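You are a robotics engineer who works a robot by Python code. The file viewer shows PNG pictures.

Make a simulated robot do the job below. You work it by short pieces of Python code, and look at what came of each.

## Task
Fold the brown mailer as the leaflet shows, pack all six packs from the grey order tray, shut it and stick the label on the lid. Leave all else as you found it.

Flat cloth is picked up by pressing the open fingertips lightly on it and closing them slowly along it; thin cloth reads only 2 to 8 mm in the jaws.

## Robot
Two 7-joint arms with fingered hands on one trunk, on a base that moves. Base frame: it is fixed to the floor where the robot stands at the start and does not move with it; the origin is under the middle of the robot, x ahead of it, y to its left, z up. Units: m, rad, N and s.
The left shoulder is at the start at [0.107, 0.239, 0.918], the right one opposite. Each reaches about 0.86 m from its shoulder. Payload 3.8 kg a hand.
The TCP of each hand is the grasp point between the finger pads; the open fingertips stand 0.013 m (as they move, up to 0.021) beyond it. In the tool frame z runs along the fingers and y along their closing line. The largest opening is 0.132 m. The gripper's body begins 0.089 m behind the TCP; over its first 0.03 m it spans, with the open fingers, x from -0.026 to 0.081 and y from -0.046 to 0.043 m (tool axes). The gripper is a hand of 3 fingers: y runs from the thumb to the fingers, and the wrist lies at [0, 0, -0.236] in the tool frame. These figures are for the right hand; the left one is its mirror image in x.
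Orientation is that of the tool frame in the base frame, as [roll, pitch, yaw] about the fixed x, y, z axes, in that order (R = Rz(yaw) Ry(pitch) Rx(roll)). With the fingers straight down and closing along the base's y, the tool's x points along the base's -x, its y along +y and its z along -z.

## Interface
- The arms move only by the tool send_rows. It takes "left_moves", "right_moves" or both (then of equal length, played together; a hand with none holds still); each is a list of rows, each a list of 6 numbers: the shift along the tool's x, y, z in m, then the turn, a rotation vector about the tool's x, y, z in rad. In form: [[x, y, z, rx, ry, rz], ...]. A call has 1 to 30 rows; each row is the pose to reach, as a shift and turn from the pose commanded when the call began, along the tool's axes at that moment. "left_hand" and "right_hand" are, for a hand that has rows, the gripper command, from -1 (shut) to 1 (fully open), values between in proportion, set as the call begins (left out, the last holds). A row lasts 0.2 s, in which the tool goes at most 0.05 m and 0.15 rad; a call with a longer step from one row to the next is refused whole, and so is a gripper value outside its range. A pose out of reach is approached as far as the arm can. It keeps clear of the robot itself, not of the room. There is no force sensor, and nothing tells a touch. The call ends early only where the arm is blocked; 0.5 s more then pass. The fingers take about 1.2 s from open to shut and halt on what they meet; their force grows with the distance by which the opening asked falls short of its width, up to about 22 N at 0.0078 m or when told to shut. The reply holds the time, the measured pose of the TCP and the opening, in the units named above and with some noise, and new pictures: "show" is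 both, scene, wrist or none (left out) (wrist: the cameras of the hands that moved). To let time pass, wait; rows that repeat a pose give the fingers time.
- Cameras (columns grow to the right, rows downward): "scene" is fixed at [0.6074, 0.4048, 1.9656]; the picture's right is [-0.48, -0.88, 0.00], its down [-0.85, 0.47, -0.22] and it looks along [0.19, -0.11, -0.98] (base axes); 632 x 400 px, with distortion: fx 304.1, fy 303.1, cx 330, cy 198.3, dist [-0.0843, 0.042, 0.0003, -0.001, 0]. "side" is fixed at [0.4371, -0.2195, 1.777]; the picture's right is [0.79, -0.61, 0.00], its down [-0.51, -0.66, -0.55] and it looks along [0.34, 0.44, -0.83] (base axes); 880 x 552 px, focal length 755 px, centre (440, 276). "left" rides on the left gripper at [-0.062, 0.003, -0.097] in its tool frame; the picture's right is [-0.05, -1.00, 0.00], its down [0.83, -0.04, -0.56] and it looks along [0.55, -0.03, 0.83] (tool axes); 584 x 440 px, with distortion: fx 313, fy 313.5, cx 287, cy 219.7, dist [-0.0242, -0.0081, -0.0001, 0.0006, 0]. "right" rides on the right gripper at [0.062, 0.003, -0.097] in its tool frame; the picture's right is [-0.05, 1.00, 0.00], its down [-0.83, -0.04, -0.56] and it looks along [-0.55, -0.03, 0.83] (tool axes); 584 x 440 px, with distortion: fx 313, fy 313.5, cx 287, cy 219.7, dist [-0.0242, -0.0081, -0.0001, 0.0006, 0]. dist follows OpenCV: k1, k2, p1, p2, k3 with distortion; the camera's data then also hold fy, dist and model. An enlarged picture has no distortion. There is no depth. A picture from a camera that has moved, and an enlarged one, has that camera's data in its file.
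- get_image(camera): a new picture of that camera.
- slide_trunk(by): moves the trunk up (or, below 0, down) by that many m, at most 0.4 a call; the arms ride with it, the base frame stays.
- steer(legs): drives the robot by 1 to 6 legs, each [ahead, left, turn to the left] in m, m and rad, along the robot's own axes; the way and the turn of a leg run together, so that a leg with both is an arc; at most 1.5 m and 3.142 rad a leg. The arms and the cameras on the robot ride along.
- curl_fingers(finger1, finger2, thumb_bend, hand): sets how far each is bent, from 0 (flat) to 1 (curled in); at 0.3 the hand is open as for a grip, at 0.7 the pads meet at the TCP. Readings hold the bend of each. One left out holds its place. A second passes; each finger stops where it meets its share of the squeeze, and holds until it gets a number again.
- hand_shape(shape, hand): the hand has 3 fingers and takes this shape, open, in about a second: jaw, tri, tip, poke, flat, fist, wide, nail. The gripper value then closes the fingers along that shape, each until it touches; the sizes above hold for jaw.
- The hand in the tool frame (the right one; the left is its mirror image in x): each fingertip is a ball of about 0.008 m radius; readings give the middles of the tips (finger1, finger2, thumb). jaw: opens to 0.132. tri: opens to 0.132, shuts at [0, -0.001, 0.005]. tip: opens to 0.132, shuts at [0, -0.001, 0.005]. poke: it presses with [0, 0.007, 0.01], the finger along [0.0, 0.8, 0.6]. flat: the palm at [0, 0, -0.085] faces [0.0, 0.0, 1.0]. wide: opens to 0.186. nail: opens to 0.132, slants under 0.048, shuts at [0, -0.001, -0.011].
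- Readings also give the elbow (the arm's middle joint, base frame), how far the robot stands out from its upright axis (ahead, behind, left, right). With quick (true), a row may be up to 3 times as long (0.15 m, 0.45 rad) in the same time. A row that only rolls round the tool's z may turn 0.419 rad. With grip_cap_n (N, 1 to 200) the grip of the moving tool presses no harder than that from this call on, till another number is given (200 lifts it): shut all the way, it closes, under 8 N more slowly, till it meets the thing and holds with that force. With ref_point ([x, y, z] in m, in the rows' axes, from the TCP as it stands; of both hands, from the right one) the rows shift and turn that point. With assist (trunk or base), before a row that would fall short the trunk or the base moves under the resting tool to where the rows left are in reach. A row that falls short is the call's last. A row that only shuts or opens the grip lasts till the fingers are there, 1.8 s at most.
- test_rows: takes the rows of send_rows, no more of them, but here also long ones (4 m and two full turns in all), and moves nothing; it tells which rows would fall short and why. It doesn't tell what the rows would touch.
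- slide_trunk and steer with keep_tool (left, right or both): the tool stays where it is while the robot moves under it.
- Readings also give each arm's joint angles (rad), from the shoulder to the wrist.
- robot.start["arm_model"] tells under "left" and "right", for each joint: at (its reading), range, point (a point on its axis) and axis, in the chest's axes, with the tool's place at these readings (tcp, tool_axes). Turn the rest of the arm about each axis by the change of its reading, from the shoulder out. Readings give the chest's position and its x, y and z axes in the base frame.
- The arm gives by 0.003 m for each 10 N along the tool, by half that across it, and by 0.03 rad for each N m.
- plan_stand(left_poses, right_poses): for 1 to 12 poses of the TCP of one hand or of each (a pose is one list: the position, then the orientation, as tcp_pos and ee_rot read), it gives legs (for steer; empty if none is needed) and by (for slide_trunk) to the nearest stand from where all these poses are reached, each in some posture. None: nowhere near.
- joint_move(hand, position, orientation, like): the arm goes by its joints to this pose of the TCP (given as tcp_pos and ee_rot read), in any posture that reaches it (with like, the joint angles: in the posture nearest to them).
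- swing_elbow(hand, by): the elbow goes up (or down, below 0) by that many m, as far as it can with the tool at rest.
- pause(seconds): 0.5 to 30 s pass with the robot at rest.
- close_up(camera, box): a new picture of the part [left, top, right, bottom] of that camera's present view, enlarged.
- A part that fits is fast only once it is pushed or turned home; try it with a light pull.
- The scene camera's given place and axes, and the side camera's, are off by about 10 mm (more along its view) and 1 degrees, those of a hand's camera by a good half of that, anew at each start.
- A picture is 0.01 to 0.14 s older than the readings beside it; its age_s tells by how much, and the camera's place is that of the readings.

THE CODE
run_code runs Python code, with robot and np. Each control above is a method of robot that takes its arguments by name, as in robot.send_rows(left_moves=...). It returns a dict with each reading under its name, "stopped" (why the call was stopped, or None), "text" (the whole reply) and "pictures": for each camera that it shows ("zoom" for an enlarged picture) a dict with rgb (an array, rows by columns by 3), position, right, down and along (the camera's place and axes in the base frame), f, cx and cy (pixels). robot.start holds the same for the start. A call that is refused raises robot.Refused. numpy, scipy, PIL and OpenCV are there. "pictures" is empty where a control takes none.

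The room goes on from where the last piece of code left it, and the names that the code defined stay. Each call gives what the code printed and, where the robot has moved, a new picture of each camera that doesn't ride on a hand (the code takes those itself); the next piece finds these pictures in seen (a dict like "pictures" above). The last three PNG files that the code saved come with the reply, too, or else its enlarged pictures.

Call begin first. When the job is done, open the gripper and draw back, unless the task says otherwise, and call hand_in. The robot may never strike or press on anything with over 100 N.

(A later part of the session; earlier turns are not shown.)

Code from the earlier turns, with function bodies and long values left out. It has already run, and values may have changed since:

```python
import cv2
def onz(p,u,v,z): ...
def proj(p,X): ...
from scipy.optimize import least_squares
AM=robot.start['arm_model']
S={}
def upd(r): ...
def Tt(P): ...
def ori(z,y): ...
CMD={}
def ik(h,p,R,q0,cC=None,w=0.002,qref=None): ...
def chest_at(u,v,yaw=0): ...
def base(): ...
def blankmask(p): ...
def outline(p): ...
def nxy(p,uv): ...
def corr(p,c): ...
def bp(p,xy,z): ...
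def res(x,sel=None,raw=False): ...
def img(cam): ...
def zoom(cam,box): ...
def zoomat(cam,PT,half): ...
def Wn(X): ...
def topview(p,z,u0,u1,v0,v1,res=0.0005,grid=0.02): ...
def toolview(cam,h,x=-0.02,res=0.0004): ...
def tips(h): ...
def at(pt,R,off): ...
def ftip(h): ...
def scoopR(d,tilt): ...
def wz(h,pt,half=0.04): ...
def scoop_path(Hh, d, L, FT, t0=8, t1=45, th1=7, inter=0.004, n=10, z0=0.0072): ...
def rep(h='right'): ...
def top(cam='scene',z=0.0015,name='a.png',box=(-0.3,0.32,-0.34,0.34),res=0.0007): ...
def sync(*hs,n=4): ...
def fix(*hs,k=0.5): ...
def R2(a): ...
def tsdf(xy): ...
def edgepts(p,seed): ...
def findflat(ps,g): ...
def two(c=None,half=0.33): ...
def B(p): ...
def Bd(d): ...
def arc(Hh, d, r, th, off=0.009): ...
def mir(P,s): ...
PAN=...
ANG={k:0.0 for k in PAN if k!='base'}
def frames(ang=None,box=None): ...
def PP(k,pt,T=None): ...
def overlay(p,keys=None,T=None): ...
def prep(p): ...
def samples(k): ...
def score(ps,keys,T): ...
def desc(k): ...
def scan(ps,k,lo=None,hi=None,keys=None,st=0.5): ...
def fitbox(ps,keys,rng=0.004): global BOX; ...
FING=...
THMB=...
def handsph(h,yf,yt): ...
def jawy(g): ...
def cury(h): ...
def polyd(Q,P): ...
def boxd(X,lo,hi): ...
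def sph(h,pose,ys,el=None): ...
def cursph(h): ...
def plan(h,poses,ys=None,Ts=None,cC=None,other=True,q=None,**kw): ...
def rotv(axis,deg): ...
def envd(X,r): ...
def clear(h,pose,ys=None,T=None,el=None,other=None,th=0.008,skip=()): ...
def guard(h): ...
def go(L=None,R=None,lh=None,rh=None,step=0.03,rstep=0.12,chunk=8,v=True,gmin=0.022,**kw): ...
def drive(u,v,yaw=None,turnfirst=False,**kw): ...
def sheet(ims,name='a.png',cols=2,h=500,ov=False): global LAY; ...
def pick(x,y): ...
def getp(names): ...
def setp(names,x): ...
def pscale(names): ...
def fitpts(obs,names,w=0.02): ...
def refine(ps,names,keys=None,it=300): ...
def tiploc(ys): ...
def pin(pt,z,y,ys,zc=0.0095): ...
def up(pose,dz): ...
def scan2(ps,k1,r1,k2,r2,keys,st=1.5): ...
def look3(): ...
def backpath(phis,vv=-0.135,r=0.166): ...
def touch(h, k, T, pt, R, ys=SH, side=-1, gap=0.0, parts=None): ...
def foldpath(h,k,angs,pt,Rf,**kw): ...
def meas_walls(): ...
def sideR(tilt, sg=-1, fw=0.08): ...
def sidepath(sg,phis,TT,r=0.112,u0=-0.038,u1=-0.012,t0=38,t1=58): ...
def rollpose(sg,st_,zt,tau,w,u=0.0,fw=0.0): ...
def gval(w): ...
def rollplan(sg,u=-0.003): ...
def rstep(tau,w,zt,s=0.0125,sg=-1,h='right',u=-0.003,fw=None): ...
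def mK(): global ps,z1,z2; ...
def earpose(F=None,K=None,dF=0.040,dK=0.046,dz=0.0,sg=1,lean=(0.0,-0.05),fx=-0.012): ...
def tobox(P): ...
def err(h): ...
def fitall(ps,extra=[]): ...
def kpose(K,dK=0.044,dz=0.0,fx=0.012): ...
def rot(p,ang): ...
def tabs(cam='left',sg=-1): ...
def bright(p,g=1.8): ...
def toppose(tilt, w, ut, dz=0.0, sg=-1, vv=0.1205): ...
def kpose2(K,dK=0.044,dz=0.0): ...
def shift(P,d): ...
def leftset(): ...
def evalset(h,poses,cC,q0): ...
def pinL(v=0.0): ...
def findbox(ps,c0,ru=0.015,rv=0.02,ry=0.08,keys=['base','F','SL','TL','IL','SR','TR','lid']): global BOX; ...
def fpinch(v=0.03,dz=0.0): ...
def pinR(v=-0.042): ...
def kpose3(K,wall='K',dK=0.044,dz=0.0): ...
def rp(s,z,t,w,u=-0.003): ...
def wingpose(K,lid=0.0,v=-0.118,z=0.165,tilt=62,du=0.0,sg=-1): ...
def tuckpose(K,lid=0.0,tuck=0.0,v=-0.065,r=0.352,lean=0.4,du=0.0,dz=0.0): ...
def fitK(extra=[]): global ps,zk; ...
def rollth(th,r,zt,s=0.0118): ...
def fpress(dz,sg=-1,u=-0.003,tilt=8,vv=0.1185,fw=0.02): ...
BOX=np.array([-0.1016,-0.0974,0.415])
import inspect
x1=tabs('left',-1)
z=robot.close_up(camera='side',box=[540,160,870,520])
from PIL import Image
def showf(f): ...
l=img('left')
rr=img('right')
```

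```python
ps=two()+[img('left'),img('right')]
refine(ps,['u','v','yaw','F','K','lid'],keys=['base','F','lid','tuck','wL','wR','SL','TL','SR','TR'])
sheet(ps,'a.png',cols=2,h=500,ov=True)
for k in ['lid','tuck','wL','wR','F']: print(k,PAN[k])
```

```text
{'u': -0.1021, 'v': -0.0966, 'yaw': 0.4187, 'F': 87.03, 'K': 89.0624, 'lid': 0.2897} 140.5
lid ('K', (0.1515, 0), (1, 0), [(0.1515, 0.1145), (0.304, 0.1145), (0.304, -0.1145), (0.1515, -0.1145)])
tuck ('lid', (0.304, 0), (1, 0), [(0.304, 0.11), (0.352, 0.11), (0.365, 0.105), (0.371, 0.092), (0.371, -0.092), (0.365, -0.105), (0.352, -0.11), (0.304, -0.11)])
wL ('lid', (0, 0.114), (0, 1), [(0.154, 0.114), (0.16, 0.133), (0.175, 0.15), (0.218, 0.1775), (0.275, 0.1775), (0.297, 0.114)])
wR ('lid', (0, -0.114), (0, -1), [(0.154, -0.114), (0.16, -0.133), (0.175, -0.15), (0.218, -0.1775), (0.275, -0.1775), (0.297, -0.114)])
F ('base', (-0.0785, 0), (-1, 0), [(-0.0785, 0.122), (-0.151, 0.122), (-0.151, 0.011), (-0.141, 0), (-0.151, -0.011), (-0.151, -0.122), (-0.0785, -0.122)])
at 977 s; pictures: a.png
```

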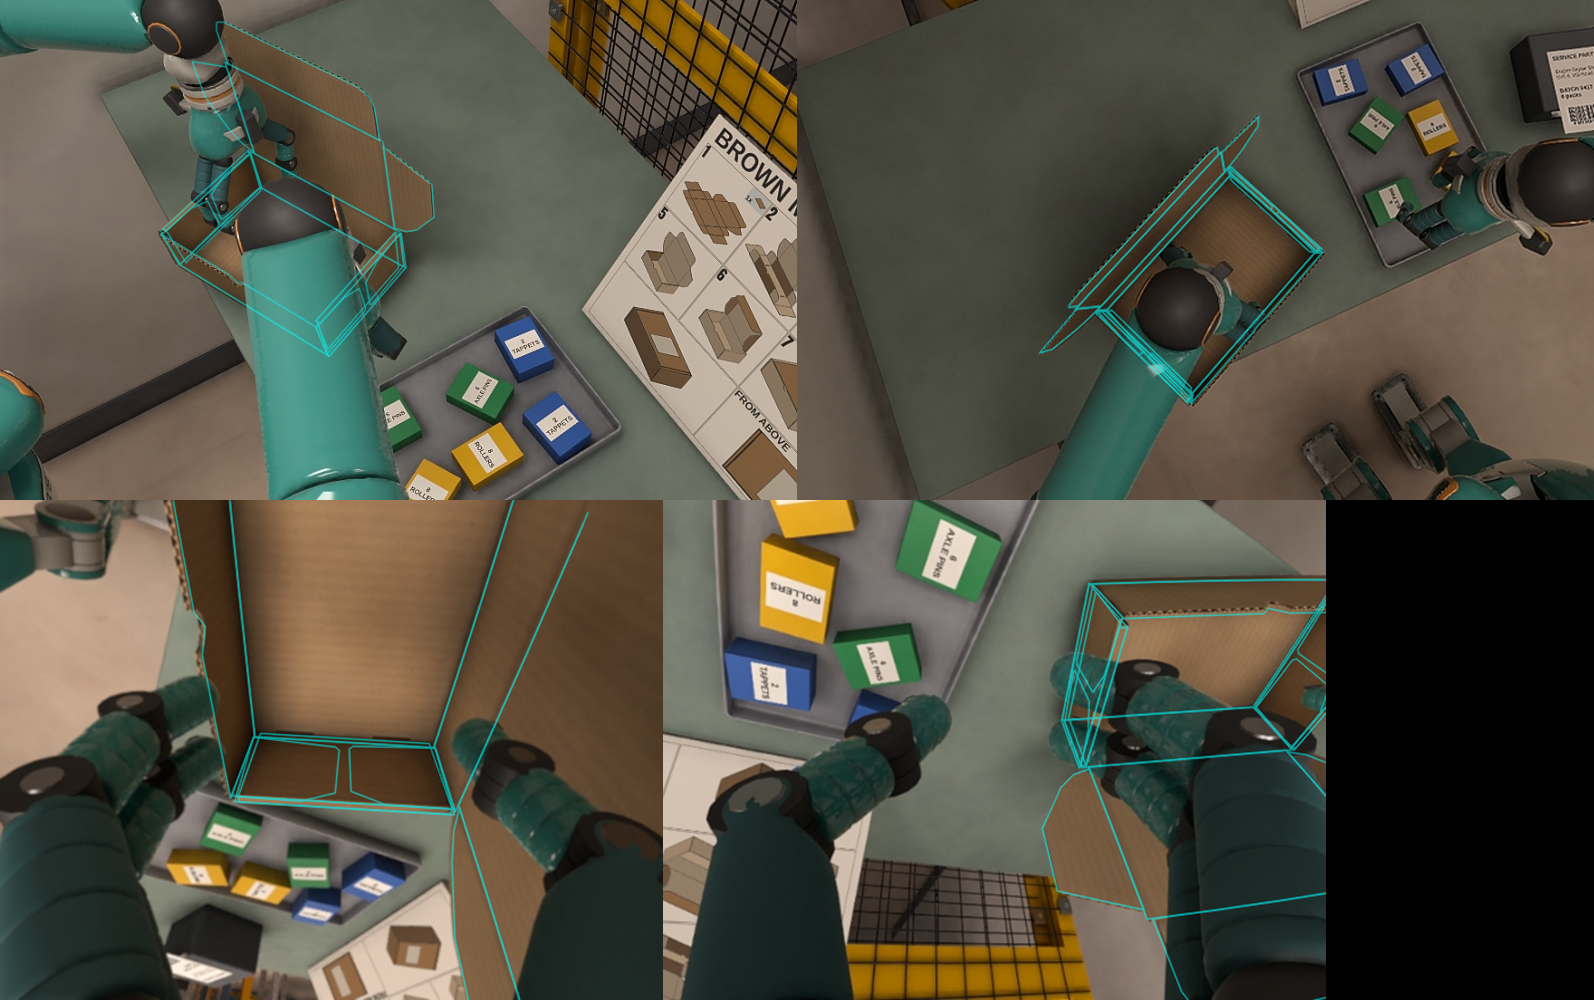

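```python
B0=BOX.copy(); B1=np.array([-0.06,-0.085,0.2])
def withbox(b,f):
    global BOX
    old=BOX.copy(); BOX[:]=b
    try: return f()
    finally: BOX[:]=old
path=[fpinch(0.03,0.07),fpinch(0.03,0)]
drag=[withbox(B0+(B1-B0)*s,lambda:fpinch(0.03,0)) for s in np.linspace(0,1,5)[1:]]
q=plan('left',path,ys=jawy(-0.5))
q=plan('left',drag,ys=jawy(-0.95),q=q,Ts=[frames(box=B0+(B1-B0)*s) for s in np.linspace(0,1,5)[1:]])
print(AM['left']['range'],AM['right']['range'])
```

```text
0 [-0.189 -0.102  0.131] q [ 1.6  1.  -1.1  2.   1.6 -1.7 -1.5]  el [-0.34  0.17  0.32] {}
1 [-0.189 -0.102  0.061] q [ 1.5  0.9 -1.1  2.   1.4 -1.6 -1.5]  el [-0.35  0.17  0.28] {}
0 [-0.178 -0.095  0.061] q [ 1.5  0.9 -1.1  2.   1.4 -1.6 -1.6]  el [-0.35  0.17  0.28] {'ftip>F': 0, 'ttip>F': 2, 'tD>F': 7}
1 [-0.168 -0.087  0.061] q [ 1.5  1.  -1.1  1.9  1.5 -1.5 -1.7]  el [-0.35  0.17  0.28] {'ftip>F': 0, 'ttip>F': 2, 'tD>F': 7}
2 [-0.157 -0.079  0.061] q [ 1.5  1.  -1.1  1.9  1.5 -1.5 -1.8]  el [-0.35  0.17  0.28] {'ftip>F': 0, 'ttip>F': 2, 'tD>F': 7}
3 [-0.146 -0.072  0.061] q [ 1.5  1.  -1.1  1.8  1.5 -1.5 -1.9]  el [-0.35  0.17  0.28] {'ftip>F': 0, 'ttip>F': 2, 'tD>F': 7}
[[-1.15192, 2.96706], [-0.40143, 2.56563], [-2.56563, 2.56563], [0.03491, 2.51327], [-2.86234, 2.86234], [-2.00713, 2.00713], [-3.00197, 3.00197]] [[-1.15192, 2.96706], [-0.40143, 2.56563], [-2.56563, 2.56563], [0.03491, 2.51327], [-2.86234, 2.86234], [-2.00713, 2.00713], [-3.00197, 3.00197]]
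at 977 s; pictures: none, as the robot has not moved
```

```python
go(L=fpinch(0.03,0.07),lh=-0.5)
go(L=fpinch(0.03,0.0),step=0.02)
go(L=[fpinch(0.03,0.0)]*6,lh=-1,grip_cap_n=8)
upd(robot.pause(seconds=0.8)); print(S['left_width'])
sheet([img('left'),img('right')],'a.png',cols=2,h=500,ov=True)
```

```text
L p [-0.1878 -0.1035  0.1303] err [ 0.856  -1.2144 -0.6248] rerr [-0.    -0.    -0.005] w 0.032 q [1.623, 0.962, -1.061, 1.991, 1.588, -1.667, -1.517] elb [-0.34  0.17  0.32]
L p [-0.1869 -0.1037  0.0592] err [ 1.7787 -1.4351 -1.7248] rerr [-0.    -0.    -0.005] w 0.0326 q [1.52, 0.942, -1.152, 2.014, 1.447, -1.56, -1.508] elb [-0.34  0.17  0.28]
L p [-0.187  -0.1036  0.0591] err [ 1.6703 -1.3442 -1.8248] rerr [-0.001  0.    -0.004] w 0.001 q [1.52, 0.942, -1.152, 2.014, 1.449, -1.562, -1.508] elb [-0.34  0.17  0.28]
0.001
at 983 s; pictures: scene, side, a.png
```

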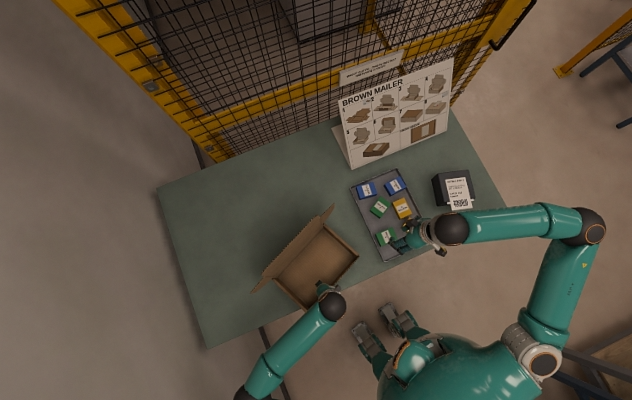

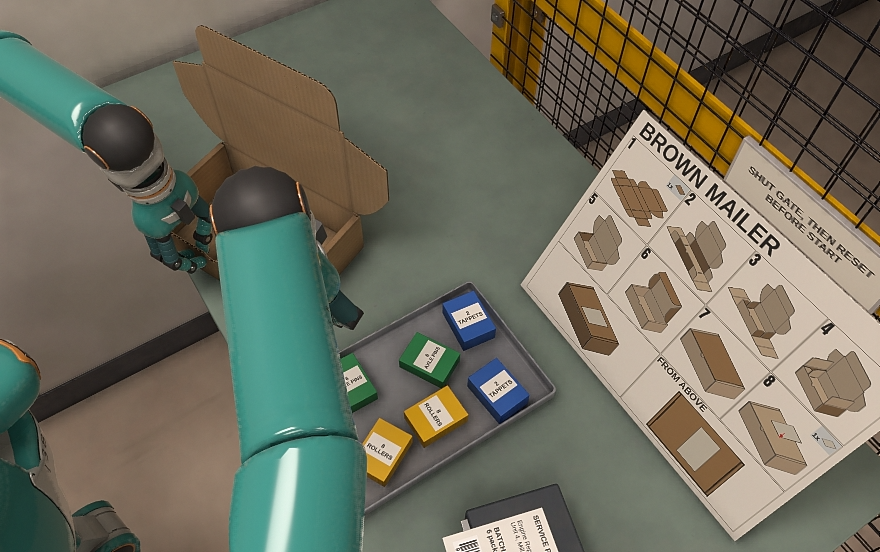

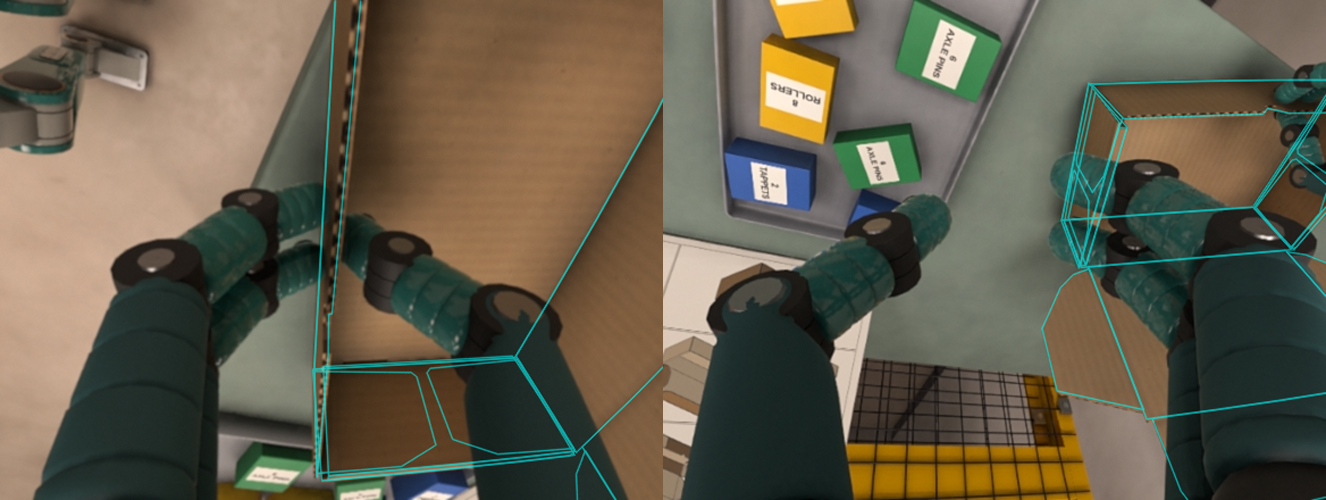

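```python
go(L=[up(p,0.001) for p in drag],step=0.006,rstep=0.025)
BOX[:]=B1
go(L=[CMD['left']]*4,lh=-0.55)
upd(robot.pause(seconds=0.6))
go(L=fpinch(0.03,0.08),step=0.02)
ps=two()+[img('left'),img('right')]
refine(ps,['u','v','yaw','F','K','lid'],keys=['base','F','lid','tuck','wL','wR','SL','TL','SR','TR'])
sheet(ps,'a.png',cols=2,h=500,ov=True)
```

```text
L p [-0.1455 -0.0725  0.0608] err [ 0.1899 -0.7511 -1.1248] rerr [-0.001  0.006 -0.001] w 0.001 q [1.515, 0.967, -1.138, 1.843, 1.48, -1.531, -1.918] elb [-0.35  0.17  0.29]
L p [-0.1456 -0.0722  0.0611] err [ 0.1639 -0.4522 -0.8248] rerr [-0.001  0.004 -0.   ] w 0.0285 q [1.515, 0.967, -1.138, 1.845, 1.478, -1.531, -1.916] elb [-0.35  0.17  0.29]
L p [-0.1457 -0.0694  0.1415] err [0.0202 2.3459 0.5752] rerr [-0.001  0.004 -0.   ] w 0.0285 q [1.634, 0.995, -1.056, 1.819, 1.609, -1.658, -1.927] elb [-0.34  0.17  0.32]
{'u': -0.0579, 'v': -0.0829, 'yaw': 0.1962, 'F': 86.6822, 'K': 90.4794, 'lid': -1.4054} 147.9
at 990 s; pictures: scene, side, a.png
```

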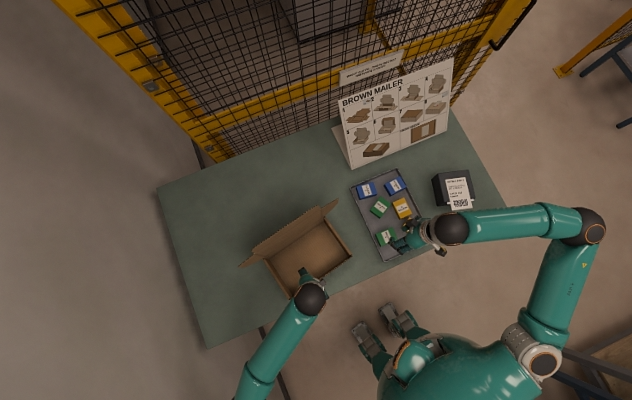

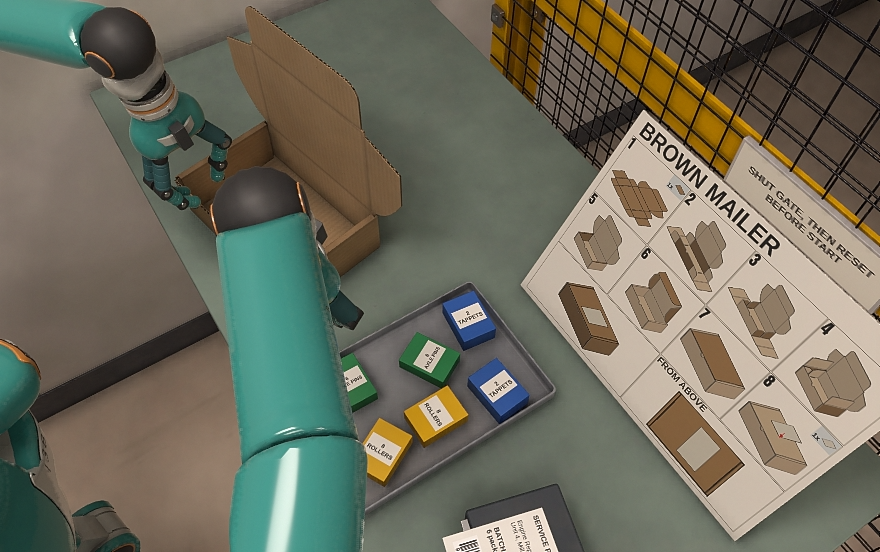

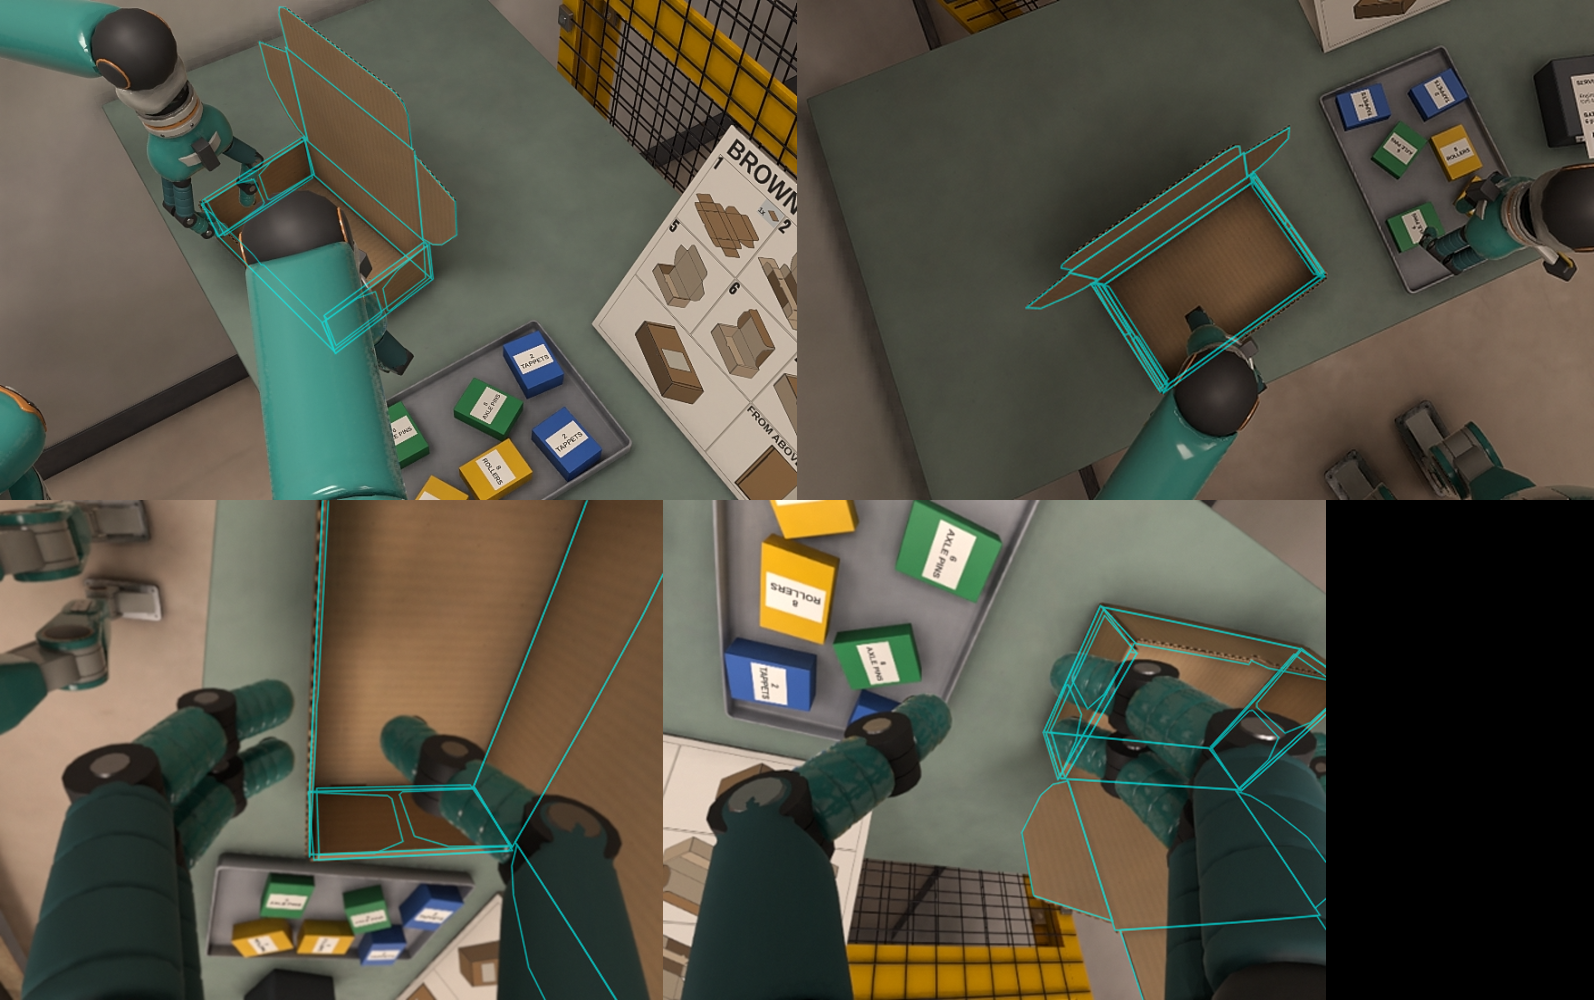

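```python
PL=(np.array([-0.17,0.08,0.19]),CMD['left'][1])
plan('left',[up(CMD['left'],0.04),PL])
print(base())
```

```text
0 [-0.146 -0.072  0.181] q [ 1.7  1.  -1.   1.8  1.7 -1.7 -1.9]  el [-0.35  0.17  0.34] {}
1 [-0.17  0.08  0.19] q [ 1.6  1.4 -1.   1.8  1.7 -1.7 -2.3]  el [-0.44  0.24  0.35] {}
[-0.5889 -0.284   0.175 ]
at 990 s; pictures: none, as the robot has not moved
```

```python
go(L=[up(CMD['left'],0.04),PL])
print(CMD['right'][1])
pics1=[zoomat('side',[-0.01,-0.41,0.02],0.12),zoomat('scene',[-0.02,-0.41,0.02],0.15),img('right')]
# right hand: straight down, camera on the far side (+u) looking back / or near side
for yaw in (0,90,180,-90,-45,45,135,-135):
    a=np.radians(yaw); R_=ori([0,0,-1],[-np.sin(a),np.cos(a),0])
    q,e,el=ik('right',np.array([-0.05,-0.42,0.12]),R_,np.array(S['right_joint angles'])); print(yaw,np.round(q,2),round(e,4),np.round(el,2),'x',np.round(R_[:,0],2))
sheet(pics1,'a.png',cols=2,h=560)
```

```text
L p [-0.1698  0.0814  0.1901] err [0.189  1.3528 0.1   ] rerr [-0.003  0.003 -0.001] w 0.0285 q [1.574, 1.36, -0.969, 1.778, 1.74, -1.698, -2.297] elb [-0.44  0.24  0.35]
[[-0.8729 -0.4657  0.1455]
 [-0.4364  0.8786  0.194 ]
 [-0.2182  0.1059 -0.9701]]
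0 [ 1.98  1.15 -1.71  1.62  1.91 -1.37 -0.59] 0.0 [-0.24 -0.65  0.41] x [-1.  0. -0.]
90 [ 1.9   1.15 -1.59  1.62  1.86 -1.43 -2.15] 0.0 [-0.23 -0.65  0.39] x [-0. -1. -0.]
180 [ 2.18  1.13 -1.97  2.08  1.57 -1.11 -3.  ] 0.1233 [-0.25 -0.64  0.45] x [ 1. -0.  0.]
-90 [ 2.1   1.13 -1.89  1.62  2.   -1.28  0.94] 0.0 [-0.24 -0.64  0.43] x [-0.  1.  0.]
-45 [ 2.03  1.14 -1.79  1.62  1.95 -1.33  0.18] 0.0 [-0.24 -0.64  0.42] x [-0.71  0.71  0.  ]
45 [ 1.94  1.15 -1.64  1.62  1.88 -1.4  -1.37] 0.0 [-0.24 -0.65  0.4 ] x [-0.71 -0.71 -0.  ]
135 [ 1.87  1.15 -1.54  1.62  1.84 -1.45 -2.92] 0.0001 [-0.23 -0.65  0.38] x [ 0.71 -0.71  0.  ]
-135 [ 2.2   1.1  -2.05  1.61  2.09 -1.2   1.68] 0.0001 [-0.25 -0.62  0.45] x [0.71 0.71 0.  ]
at 992 s; pictures: scene, side, a.png
```

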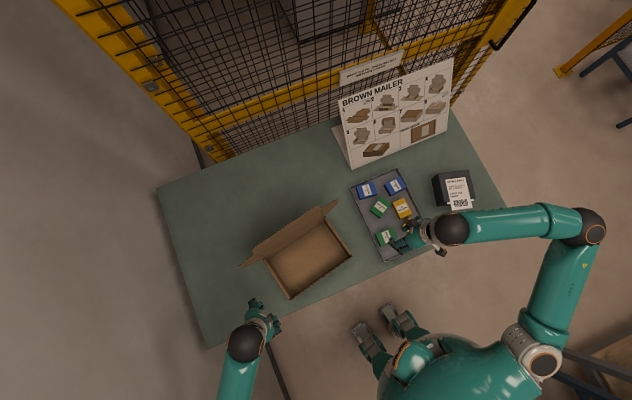

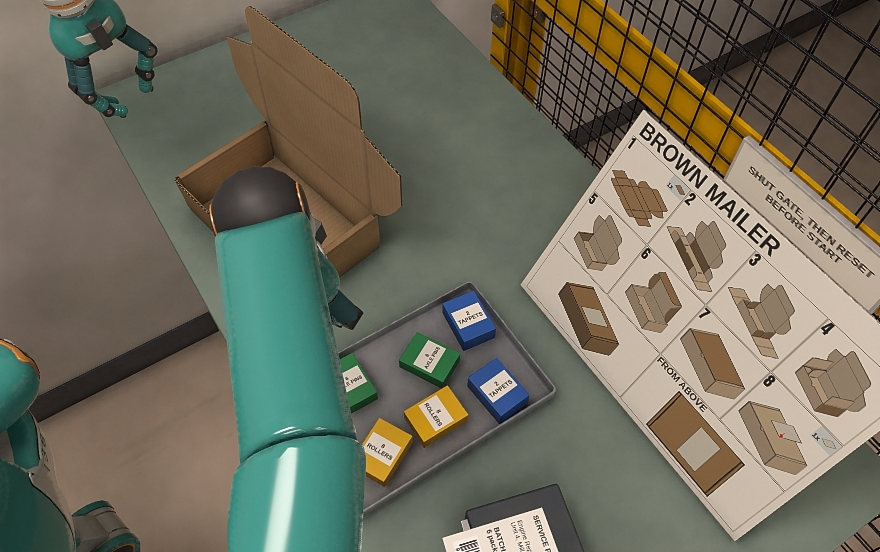

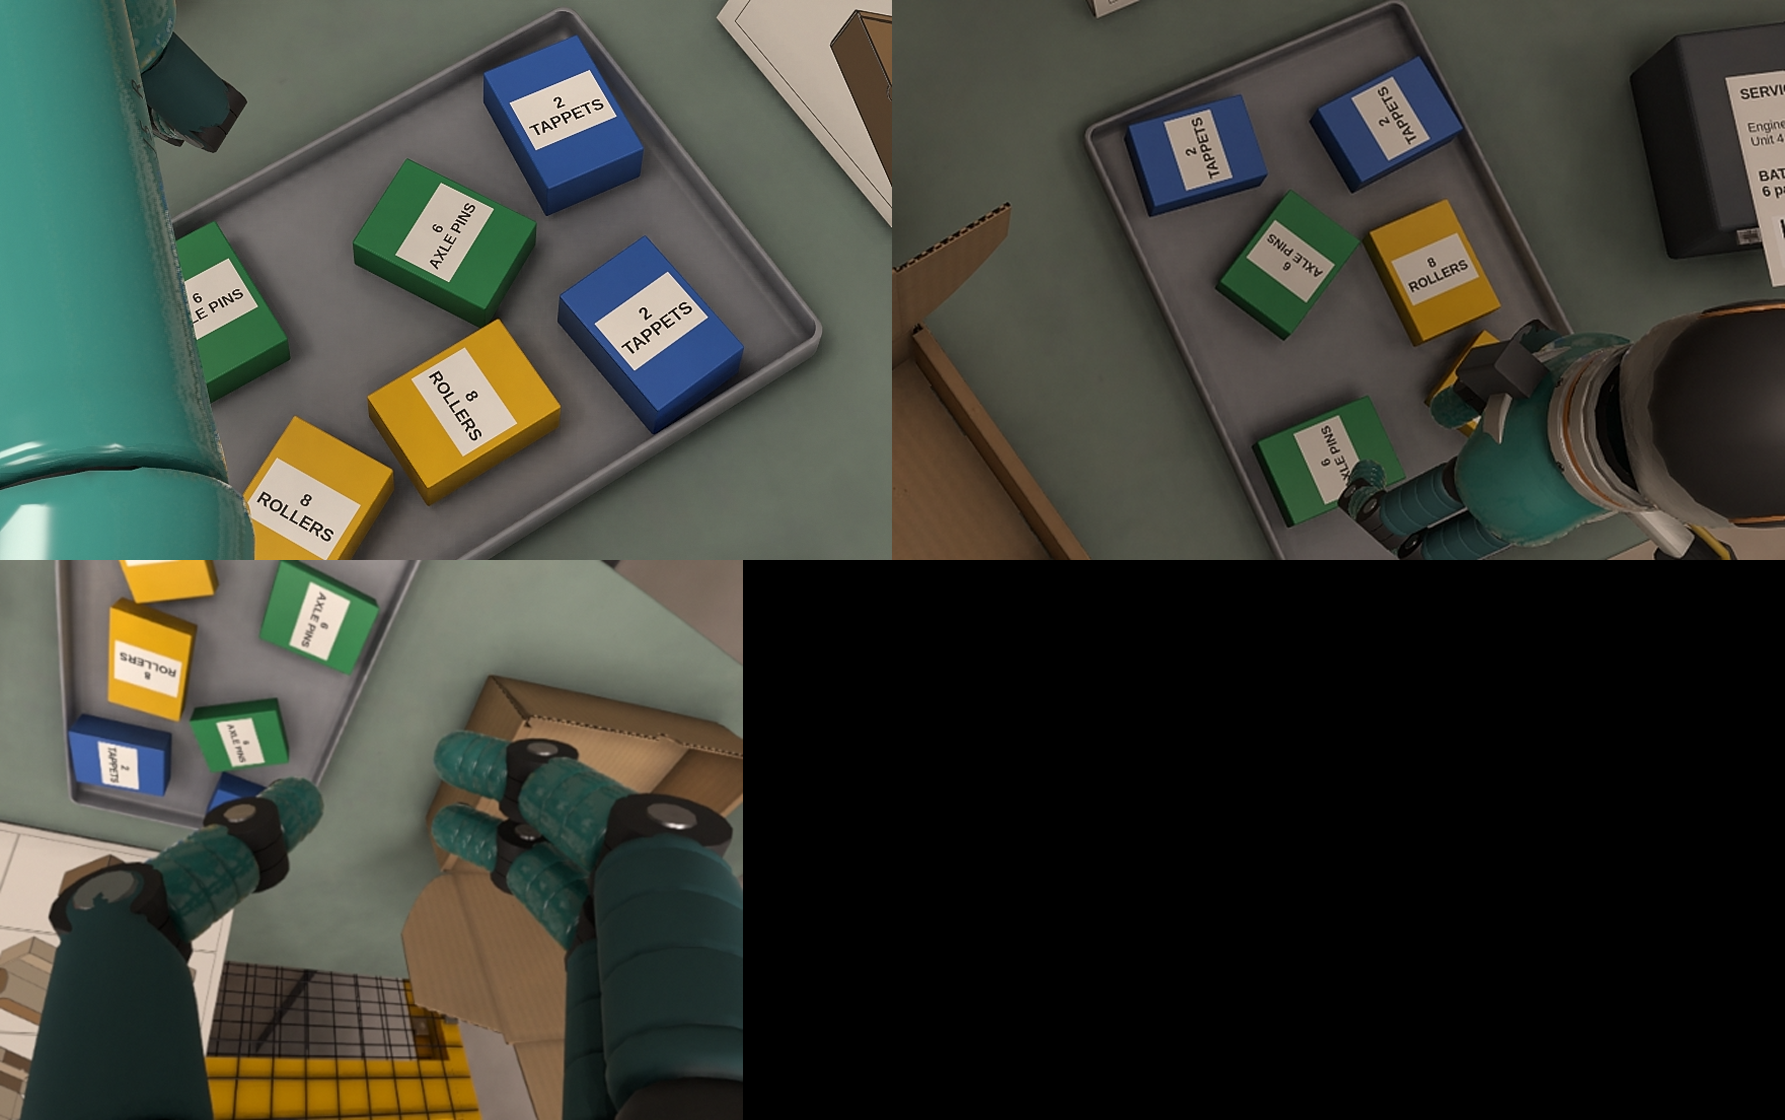

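```python
def cub(c,dims,z0=0.003):
    L_,W_,H_=dims; P=np.array([[sx*L_/2,sy*W_/2] for sx,sy in((1,1),(-1,1),(-1,-1),(1,-1))])@R2(c[2]).T+c[:2]
    return np.vstack([np.c_[P,np.full(4,z0+H_)],np.c_[P,np.full(4,z0)]])
obs={'b1':dict(t=[(484,72),(577,36),(643,150),(546,188),(1126,126),(1243,95),(1267,175),(1148,206)],b=[(546,215),(641,176),(485,101)]),
'b2':dict(t=[(559,293),(645,236),(743,347),(655,408),(1318,108),(1421,57),(1463,129),(1357,181)],b=[(559,321),(1312,121),(1352,192)]),
'g1':dict(t=[(408,158),(536,222),(488,310),(354,243),(1291,190),(1362,240),(1288,335),(1219,283)],b=[(355,267)]),
'y1':dict(t=[(368,395),(499,319),(560,406),(426,486),(1368,233),(1448,200),(1501,305),(1421,340)],b=[(428,505),(559,427)]),
'g2':dict(t=[(1254,446),(1369,396),(1406,475),(1289,524),(216,222),(290,338)],b=[(290,360)]),
'y2':dict(t=[(295,416),(393,470),(1484,331)],b=[(393,492)])}
OB={k:{kk:[pick(*p) for p in v] for kk,v in d.items()} for k,d in obs.items()}
PK={}
for k,d in OB.items():
    P=np.array([Tt(onz(p,u,v,0.882+0.028)) for p,u,v in d['t']])
    print(k,np.round(P[:,:2],4).tolist())
    if k=='y2': continue
    rc=cv2.minAreaRect((P[:,:2]*1000).astype(np.float32)); ang=np.radians(rc[2])+(np.pi/2 if rc[1][0]<rc[1][1] else 0)
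    x0=np.r_[np.array(rc[0])/1000,ang,0.065,0.048,0.028,0.003]
    def f(x):
        C=Wn(cub(x[:3],x[3:6],x[6])); r=[]
        for kk,sl in(('t',slice(0,4)),('b',slice(4,8))):
            for p,u,v in d[kk]:
                e=proj(p,C[sl])-[u,v]; r+=list(e[np.argmin(np.linalg.norm(e,axis=1))])
        return np.array(r)
    s=least_squares(f,x0,x_scale=[.001,.001,.02,.001,.001,.001,.001]); print('  ',np.round(s.x,4),np.degrees(s.x[2]).round(1),'rms',np.sqrt(np.mean(s.fun**2)).round(2)); PK[k]=s.x
```

```text
b1 [[0.0575, -0.3347], [0.1034, -0.3417], [0.0944, -0.4061], [0.048, -0.3986], [0.1034, -0.3408], [0.0936, -0.4072], [0.0475, -0.3996], [0.0579, -0.3328]]
   [ 0.0761 -0.3703  1.4254  0.0653  0.0468  0.0247  0.003 ] 81.7 rms 0.99
b2 [[0.0246, -0.4431], [0.0708, -0.441], [0.0753, -0.5053], [0.0286, -0.5074], [0.0704, -0.4418], [0.0738, -0.507], [0.0277, -0.5096], [0.0248, -0.4432]]
   [ 0.049  -0.4751  1.6281  0.0643  0.0461  0.0271  0.0033] 93.3 rms 0.9
g1 [[0.0054, -0.3533], [0.0351, -0.4099], [-0.005, -0.4333], [-0.0361, -0.3759], [0.0347, -0.408], [-0.0058, -0.431], [-0.0364, -0.3716], [0.004, -0.3499]]
   [ 0.0006 -0.3914  2.0664  0.0653  0.0468  0.0236  0.0004] 118.4 rms 1.16
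y1 [[-0.0674, -0.4385], [-0.0033, -0.4393], [-0.0037, -0.4855], [-0.0683, -0.4845], [-0.0036, -0.4357], [-0.0047, -0.4839], [-0.0678, -0.4837], [-0.0675, -0.4357]]
   [-0.035  -0.4609  3.129   0.0644  0.0469  0.0214  0.0035] 179.3 rms 0.76
g2 [[-0.0825, -0.3291], [-0.0833, -0.3967], [-0.1286, -0.396], [-0.1267, -0.3283], [-0.0808, -0.335], [-0.0815, -0.399]]
   [-0.1044 -0.3639  1.5499  0.0659  0.0466  0.0202  0.0025] 88.8 rms 1.54
y2 [[-0.0974, -0.43], [-0.0759, -0.4715], [-0.0768, -0.4689]]
at 992 s; pictures: none, as the robot has not moved
```

```python
print(FING); print(THMB)
for w in (0.047,0.053,0.065,0.071):
    nm,C,r=handsph('right',*jawy(gval(w)))
    print('w',w)
    for zlim in (0.005,-0.005,-0.015,-0.025,-0.04,-0.06,-0.08,-0.12):
        m=C[:,2]>=zlim-1e-3
        print('   z>=',zlim,'ymax',round((C[m,1]+r[m]).max(),4),'ymin',round((C[m,1]-r[m]).min(),4))
```

```text
[[ 0.066  -0.056   0.088  -0.03    0.102  -0.012 ]
 [ 0.057  -0.0476  0.069  -0.016   0.074   0.005 ]
 [ 0.056  -0.0464  0.052  -0.013   0.041   0.005 ]
 [ 0.04   -0.04    0.027  -0.009   0.011   0.006 ]
 [ 0.035  -0.039   0.013  -0.014  -0.008  -0.008 ]
 [ 0.032  -0.039   0.003  -0.022  -0.019  -0.026 ]]
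[[-0.0636 -0.052  -0.086  -0.027  -0.098  -0.011 ]
 [-0.056  -0.046  -0.07   -0.016  -0.075   0.004 ]
 [-0.058  -0.0476 -0.046  -0.016  -0.0426  0.0045]
 [-0.043  -0.041  -0.023  -0.014  -0.0127  0.0043]
 [-0.04   -0.04   -0.019  -0.014  -0.008   0.004 ]
 [-0.031  -0.038   0.     -0.024   0.02   -0.02  ]]
w 0.047
   z>= 0.005 ymax 0.0395 ymin -0.0405
   z>= -0.005 ymax 0.0461 ymin -0.0437
   z>= -0.015 ymax 0.0524 ymin -0.0465
   z>= -0.025 ymax 0.0548 ymin -0.0509
   z>= -0.04 ymax 0.0582 ymin -0.0583
   z>= -0.06 ymax 0.0599 ymin -0.0619
   z>= -0.08 ymax 0.0599 ymin -0.0619
   z>= -0.12 ymax 0.0599 ymin -0.0619
w 0.053
   z>= 0.005 ymax 0.0425 ymin -0.0435
   z>= -0.005 ymax 0.0488 ymin -0.0463
   z>= -0.015 ymax 0.0549 ymin -0.0488
   z>= -0.025 ymax 0.0571 ymin -0.053
   z>= -0.04 ymax 0.06 ymin -0.06
   z>= -0.06 ymax 0.0615 ymin -0.0634
   z>= -0.08 ymax 0.0615 ymin -0.0634
   z>= -0.12 ymax 0.0615 ymin -0.0634
w 0.065
   z>= 0.005 ymax 0.0485 ymin -0.0495
   z>= -0.005 ymax 0.0543 ymin -0.0516
   z>= -0.015 ymax 0.0599 ymin -0.0535
   z>= -0.025 ymax 0.0616 ymin -0.0572
   z>= -0.04 ymax 0.0637 ymin -0.0634
   z>= -0.06 ymax 0.0647 ymin -0.0664
   z>= -0.08 ymax 0.0647 ymin -0.0664
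   z>= -0.12 ymax 0.0647 ymin -0.0664
w 0.071
   z>= 0.005 ymax 0.0515 ymin -0.0525
   z>= -0.005 ymax 0.0567 ymin -0.0543
   z>= -0.015 ymax 0.0616 ymin -0.0557
   z>= -0.025 ymax 0.063 ymin -0.059
   z>= -0.04 ymax 0.0644 ymin -0.0643
   z>= -0.06 ymax 0.0651 ymin -0.0669
   z>= -0.08 ymax 0.0651 ymin -0.0669
   z>= -0.12 ymax 0.0651 ymin -0.0669
at 992 s; pictures: none, as the robot has not moved
```

```python
def dn(yaw,tilt=0):
    a=np.radians(yaw); R_=ori([0,0,-1],[-np.sin(a),np.cos(a),0]); return R_@rotv([0,1,0],tilt)
V1=(np.array([-0.06,-0.42,0.16]),dn(0)); V2=(np.array([0.03,-0.42,0.14]),dn(0)); V3=(np.array([-0.04,-0.45,0.16]),dn(-80))
q=plan('right',[V1,V2,V3],ys=jawy(1))
print('box')
for yaw in (11,-79,101):
    plan('right',[(B([0,v_,z_]),dn(yaw)) for v_,z_ in((-0.052,0.13),(0.052,0.13),(0.052,0.017))],ys=jawy(gval(0.053)))
```

```text
0 [-0.06 -0.42  0.16] q [ 2.   1.2 -1.7  1.6  2.  -1.4 -0.6]  el [-0.25 -0.65  0.42] {}
1 [ 0.03 -0.42  0.14] q [ 2.   1.  -1.7  1.2  2.  -1.5 -0.9]  el [-0.21 -0.6   0.39] {}
2 [-0.04 -0.45  0.16] q [ 2.1  1.2 -1.9  1.6  2.  -1.4  0.7]  el [-0.26 -0.65  0.44] {}
box
0 [-0.048 -0.134  0.13 ] q [ 2.   0.3 -1.6  0.8  2.  -1.5 -0.7]  el [-0.22 -0.38  0.37] {}
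1 [-0.068 -0.032  0.13 ] q [ 2.1 -0.1 -1.6  0.2  2.  -1.6 -0.9] E0.022 el [-0.29 -0.27  0.34] {}
2 [-0.068 -0.032  0.017] q [ 1.9 -0.2 -1.6  0.2  1.9 -1.4 -0.8] E0.021 el [-0.29 -0.27  0.28] {'ftip>table': 4, 'ttip>table': 5, 'ftip>base': 2, 'ttip>base': 3, 'fM>eFL': 6, 'fP>TL': 8, 'fM>IL': 3, 'fP>IL': 7}
0 [-0.048 -0.134  0.13 ] q [ 2.1  0.3 -1.7  0.8  2.1 -1.5  0.8]  el [-0.22 -0.37  0.38] {}
1 [-0.068 -0.032  0.13 ] q [ 2.1 -0.1 -1.7  0.2  2.1 -1.6  0.7] E0.022 el [-0.29 -0.27  0.34] {}
2 [-0.068 -0.032  0.017] q [ 1.9 -0.2 -1.7  0.2  2.  -1.4  0.7] E0.021 el [-0.29 -0.27  0.28] {'ftip>table': 4, 'ttip>table': 5, 'ftip>base': 2, 'ttip>base': 3}
0 [-0.048 -0.134  0.13 ] q [ 2.   0.3 -1.5  0.8  1.9 -1.5 -2.3]  el [-0.22 -0.38  0.36] {}
1 [-0.068 -0.032  0.13 ] q [ 2.1 -0.1 -1.5  0.2  1.9 -1.6 -2.4] E0.022 el [-0.29 -0.27  0.34] {}
2 [-0.068 -0.032  0.017] q [ 1.9 -0.2 -1.6  0.2  1.9 -1.4 -2.4] E0.021 el [-0.29 -0.27  0.28] {'ftip>table': 4, 'ttip>table': 5, 'ftip>base': 2, 'ttip>base': 3}
at 992 s; pictures: none, as the robot has not moved
```

```python
sc=img('scene')
for px in((354,325),(362,320),(380,307),(389,303)): print(np.round(Tt(onz(sc,*px,0.04)),3))
print('chest',Tt(S['chest position']))
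targets=[(np.array([0.076,-0.37,0.017]),dn(-98)),(np.array([0.076,-0.37,0.13]),dn(-98)),(np.array([0.049,-0.475,0.017]),dn(-87)),(np.array([-0.115,-0.465,0.017]),dn(27)),(np.array([-0.115,-0.465,0.13]),dn(27)),(B([0,0.052,0.13]),dn(11)),(B([0,0.052,0.017]),dn(11)),(B([0,0,0.13]),dn(-79))]
for b_ in [(-0.52,-0.284,0.175),(-0.52,-0.22,0.175),(-0.52,-0.22,0.3),(-0.50,-0.25,0.3),(-0.52,-0.25,0.4),(-0.52,-0.17,0.175),(-0.52,-0.17,0.05)]:
    E,worst,elv,q4,wv,qs=evalset('right',targets,chest_at(*b_),S['right_joint angles'])
    print(b_,'E %.3f worst %.2f q4min %.2f'%(E,worst,q4),'q4max',max(q_[0][3] for q_ in qs).round(2))
z=zoom('scene',[320,270,560,400]); sheet([bright(z)],'a.png',cols=1,h=600)
```

```text
[-0.496 -0.142 -0.842]
[-0.489 -0.198 -0.842]
[-0.465 -0.33  -0.842]
[-0.467 -0.391 -0.842]
chest [-0.5929 -0.2825  0.2856]
(-0.52, -0.284, 0.175) E 0.000 worst 0.35 q4min 0.66 q4max 2.21
(-0.52, -0.22, 0.175) E 0.000 worst 0.52 q4min 1.11 q4max 2.22
(-0.52, -0.22, 0.3) E 0.000 worst 0.58 q4min 1.29 q4max 2.31
(-0.5, -0.25, 0.3) E 0.000 worst 0.53 q4min 1.22 q4max 2.39
(-0.52, -0.25, 0.4) E 0.000 worst 0.55 q4min 1.28 q4max 2.39
(-0.52, -0.17, 0.175) E 0.000 worst 0.58 q4min 1.35 q4max 2.19
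(-0.52, -0.17, 0.05) E 0.000 worst 0.54 q4min 1.17 q4max 2.09
at 992 s; pictures: a.png
```

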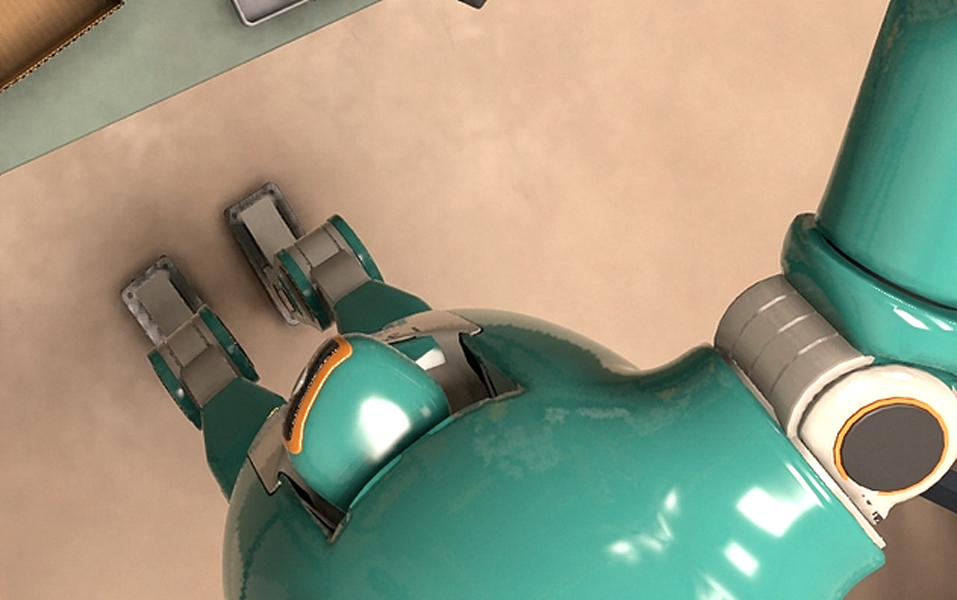

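```python
NB=(-0.52,-0.24,0.2)
cC=chest_at(*NB)
E,worst,elv,q4,wv,qs=evalset('right',targets,cC,S['right_joint angles']); print(E,worst,q4)
def carry(P,b0,b1):
    d=b1[2]-b0[2]; Rz=rotv([0,0,1],np.degrees(d)); p=P[0]-[b0[0],b0[1],0]; return (Rz@p+[b1[0],b1[1],0],Rz@P[1])
b0=base()
for pos in ([-0.17,0.11,0.2],[-0.22,0.1,0.18],[-0.14,0.13,0.2]):
  for z_ in ([0.3,-0.1,-1],[0.7,-0.1,-0.8],[1,0,-0.5]):
    P=(np.array(pos),ori(z_,[-1,0,-0.2])); 
    q,e,el=ik('left',P[0],P[1],np.array(S['left_joint angles']),cC); print(pos,z_,np.round(q,1),round(e,3),np.round(el,2),'wrist',np.round(P[0]-0.236*P[1][:,2],2))
```

```text
6.808087776664377e-05 0.5078203817775897 1.0414257633911685
[-0.17, 0.11, 0.2] [0.3, -0.1, -1] [ 1.5  1.6 -0.9  2.2  1.8 -1.4 -2.4] 0.0 [-0.47  0.31  0.37] wrist [-0.24  0.13  0.43]
[-0.17, 0.11, 0.2] [0.7, -0.1, -0.8] [ 1.5  2.  -1.1  2.5  1.5 -0.9 -2.2] 0.0 [-0.57  0.31  0.4 ] wrist [-0.32  0.13  0.38]
[-0.17, 0.11, 0.2] [1, 0, -0.5] [ 0.2  2.6 -0.3  2.5 -0.3 -0.5 -0.4] 0.042 [-0.53  0.19  0.54] wrist [-0.38  0.11  0.31]
[-0.22, 0.1, 0.18] [0.3, -0.1, -1] [ 1.5  1.8 -0.9  2.4  1.8 -1.3 -2.4] 0.0 [-0.52  0.31  0.39] wrist [-0.29  0.12  0.41]
[-0.22, 0.1, 0.18] [0.7, -0.1, -0.8] [ 0.5  2.6 -0.4  2.5  1.9 -0.2 -2.5] 0.024 [-0.59  0.19  0.55] wrist [-0.37  0.12  0.36]
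[-0.22, 0.1, 0.18] [1, 0, -0.5] [-1.2  1.7  1.2  2.5  0.6 -0.5 -1.9] 0.067 [-0.63  0.3   0.37] wrist [-0.43  0.1   0.29]
[-0.14, 0.13, 0.2] [0.3, -0.1, -1] [ 1.5  1.6 -0.9  2.   1.8 -1.5 -2.5] 0.0 [-0.45  0.31  0.36] wrist [-0.21  0.15  0.43]
[-0.14, 0.13, 0.2] [0.7, -0.1, -0.8] [ 1.4  1.9 -1.   2.4  1.5 -0.9 -2.3] 0.0 [-0.55  0.31  0.39] wrist [-0.29  0.15  0.38]
[-0.14, 0.13, 0.2] [1, 0, -0.5] [ 0.1  2.6 -0.2  2.5 -0.3 -0.6 -0.5] 0.011 [-0.52  0.19  0.54] wrist [-0.35  0.13  0.31]
at 992 s; pictures: none, as the robot has not moved
```

```python
NB=(-0.52,-0.275,0.19)
cC=chest_at(*NB)
PLn=(np.array([-0.15,0.115,0.2]),CMD['left'][1])
P0=carry(PLn,np.array(NB),base())
q=plan('left',[P0]); plan('left',[PLn],cC=cC,q=q)
E,worst,elv,q4,wv,qs=evalset('right',targets,cC,S['right_joint angles']); print(E,worst,q4)
print(carry(CMD['right'],base(),np.array(NB))[0])
go(L=P0)
r=drive(*NB)
```

```text
0 [-0.213  0.1    0.2  ] q [ 1.5  1.5 -0.9  1.9  1.8 -1.7 -2.3]  el [-0.49  0.26  0.36] {}
0 [-0.15   0.115  0.2  ] q [ 1.5  1.5 -0.9  1.9  1.8 -1.7 -2.3]  el [-0.43  0.27  0.36] {}
0.00011641966928694696 0.42956551747338034 0.7785514678942519
[-0.05  -0.344  0.22 ]
L p [-0.213   0.1011  0.1999] err [ 0.1589  0.6178 -0.1   ] rerr [ 0.001  0.    -0.004] w 0.0285 q [1.527, 1.51, -0.916, 1.904, 1.81, -1.688, -2.325] elb [-0.49  0.26  0.36]
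stopped None base [-0.5224 -0.2771  0.189 ] [0.501, 0.28, 0.582, 0.517]
L p [-0.1493  0.1141  0.2007] err [0. 0. 0.] rerr [ 0.  0. -0.] w 0.0285 q [1.529, 1.508, -0.918, 1.901, 1.81, -1.689, -2.325] elb [-0.42  0.27  0.36]
R p [-0.0525 -0.3445  0.2194] err [0. 0. 0.] rerr [-0.  0. -0.] w 0.0326 q [2.133, 1.297, -1.539, 1.958, 1.943, -1.309, -0.78] elb [-0.2  -0.67  0.45]
at 995 s; pictures: scene, side
```

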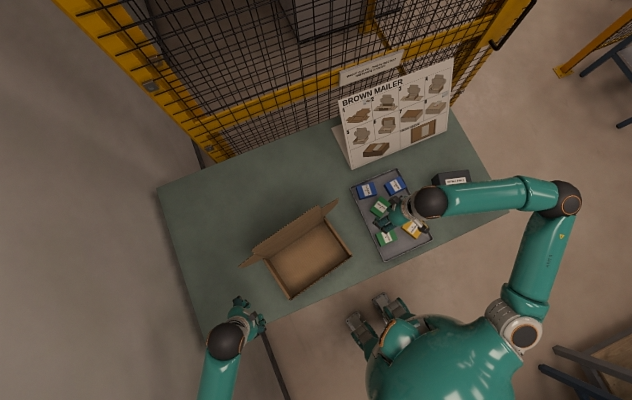

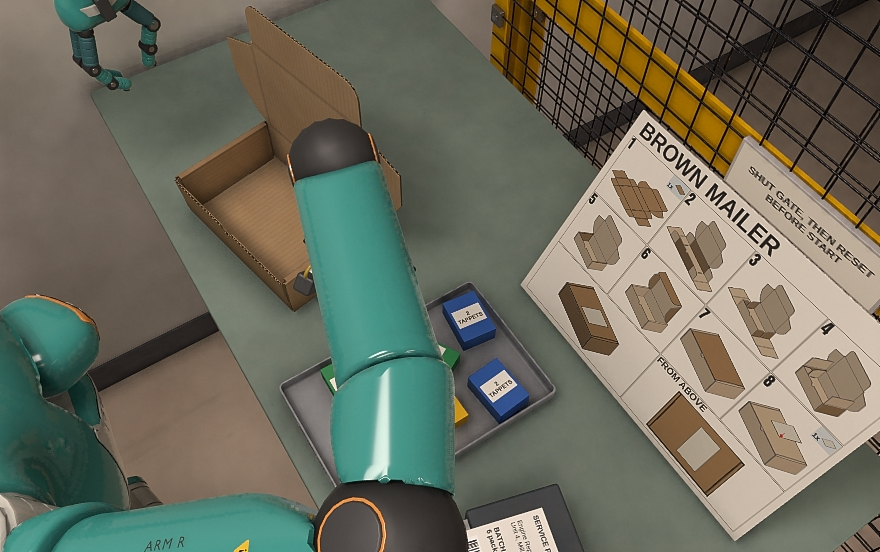

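```python
sync(n=2)
V1=(np.array([-0.13,-0.42,0.13]),dn(0)); V2=(np.array([0.0,-0.42,0.13]),dn(0)); V3=(np.array([-0.04,-0.41,0.15]),dn(-80))
q=plan('right',[V1,V2,V3],ys=jawy(1))
TV=[]
for V in (V1,V2,V3):
    go(R=V,rh=1,v=False); upd(robot.pause(seconds=0.5)); TV.append(img('right'))
PK['y2']=np.array([-0.115,-0.465,np.radians(27),0.065,0.047,0.021,0.003])
EDG=[(0,1),(1,2),(2,3),(3,0),(0,4),(1,5),(2,6),(3,7),(4,5),(5,6),(6,7),(7,4)]
def ovp(p,keys=None):
    im=p['rgb'].copy()
    for k in keys or PK:
        x=PK[k]; P=Wn(cub(x[:3],x[3:6],x[6]))
        xy=P-p['position']; 
        if (np.hypot(xy@p['right'],xy@p['down'])/np.maximum(xy@p['along'],1e-3)).max()>1.7: continue
        uv=proj(p,P)
        for i,j in EDG[:8]: cv2.line(im,tuple((uv[i]*16).astype(int)),tuple((uv[j]*16).astype(int)),(255,0,255),1,cv2.LINE_AA,4)
    return cv2.addWeighted(im,0.6,p['rgb'],0.4,0)
sheet([ovp(p) for p in TV],'a.png',cols=2,h=660)
```

```text
0 [-0.13 -0.42  0.13] q [ 2.1  1.4 -1.7  2.2  1.9 -1.3 -0.2]  el [-0.22 -0.7   0.43] {}
1 [ 0.   -0.42  0.13] q [ 2.   1.2 -1.7  1.7  1.9 -1.4 -0.6]  el [-0.18 -0.66  0.41] {}
2 [-0.04 -0.41  0.15] q [ 2.2  1.3 -1.8  1.9  2.  -1.3  0.9]  el [-0.2  -0.66  0.45] {}
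at 1005 s; pictures: scene, side, a.png
```

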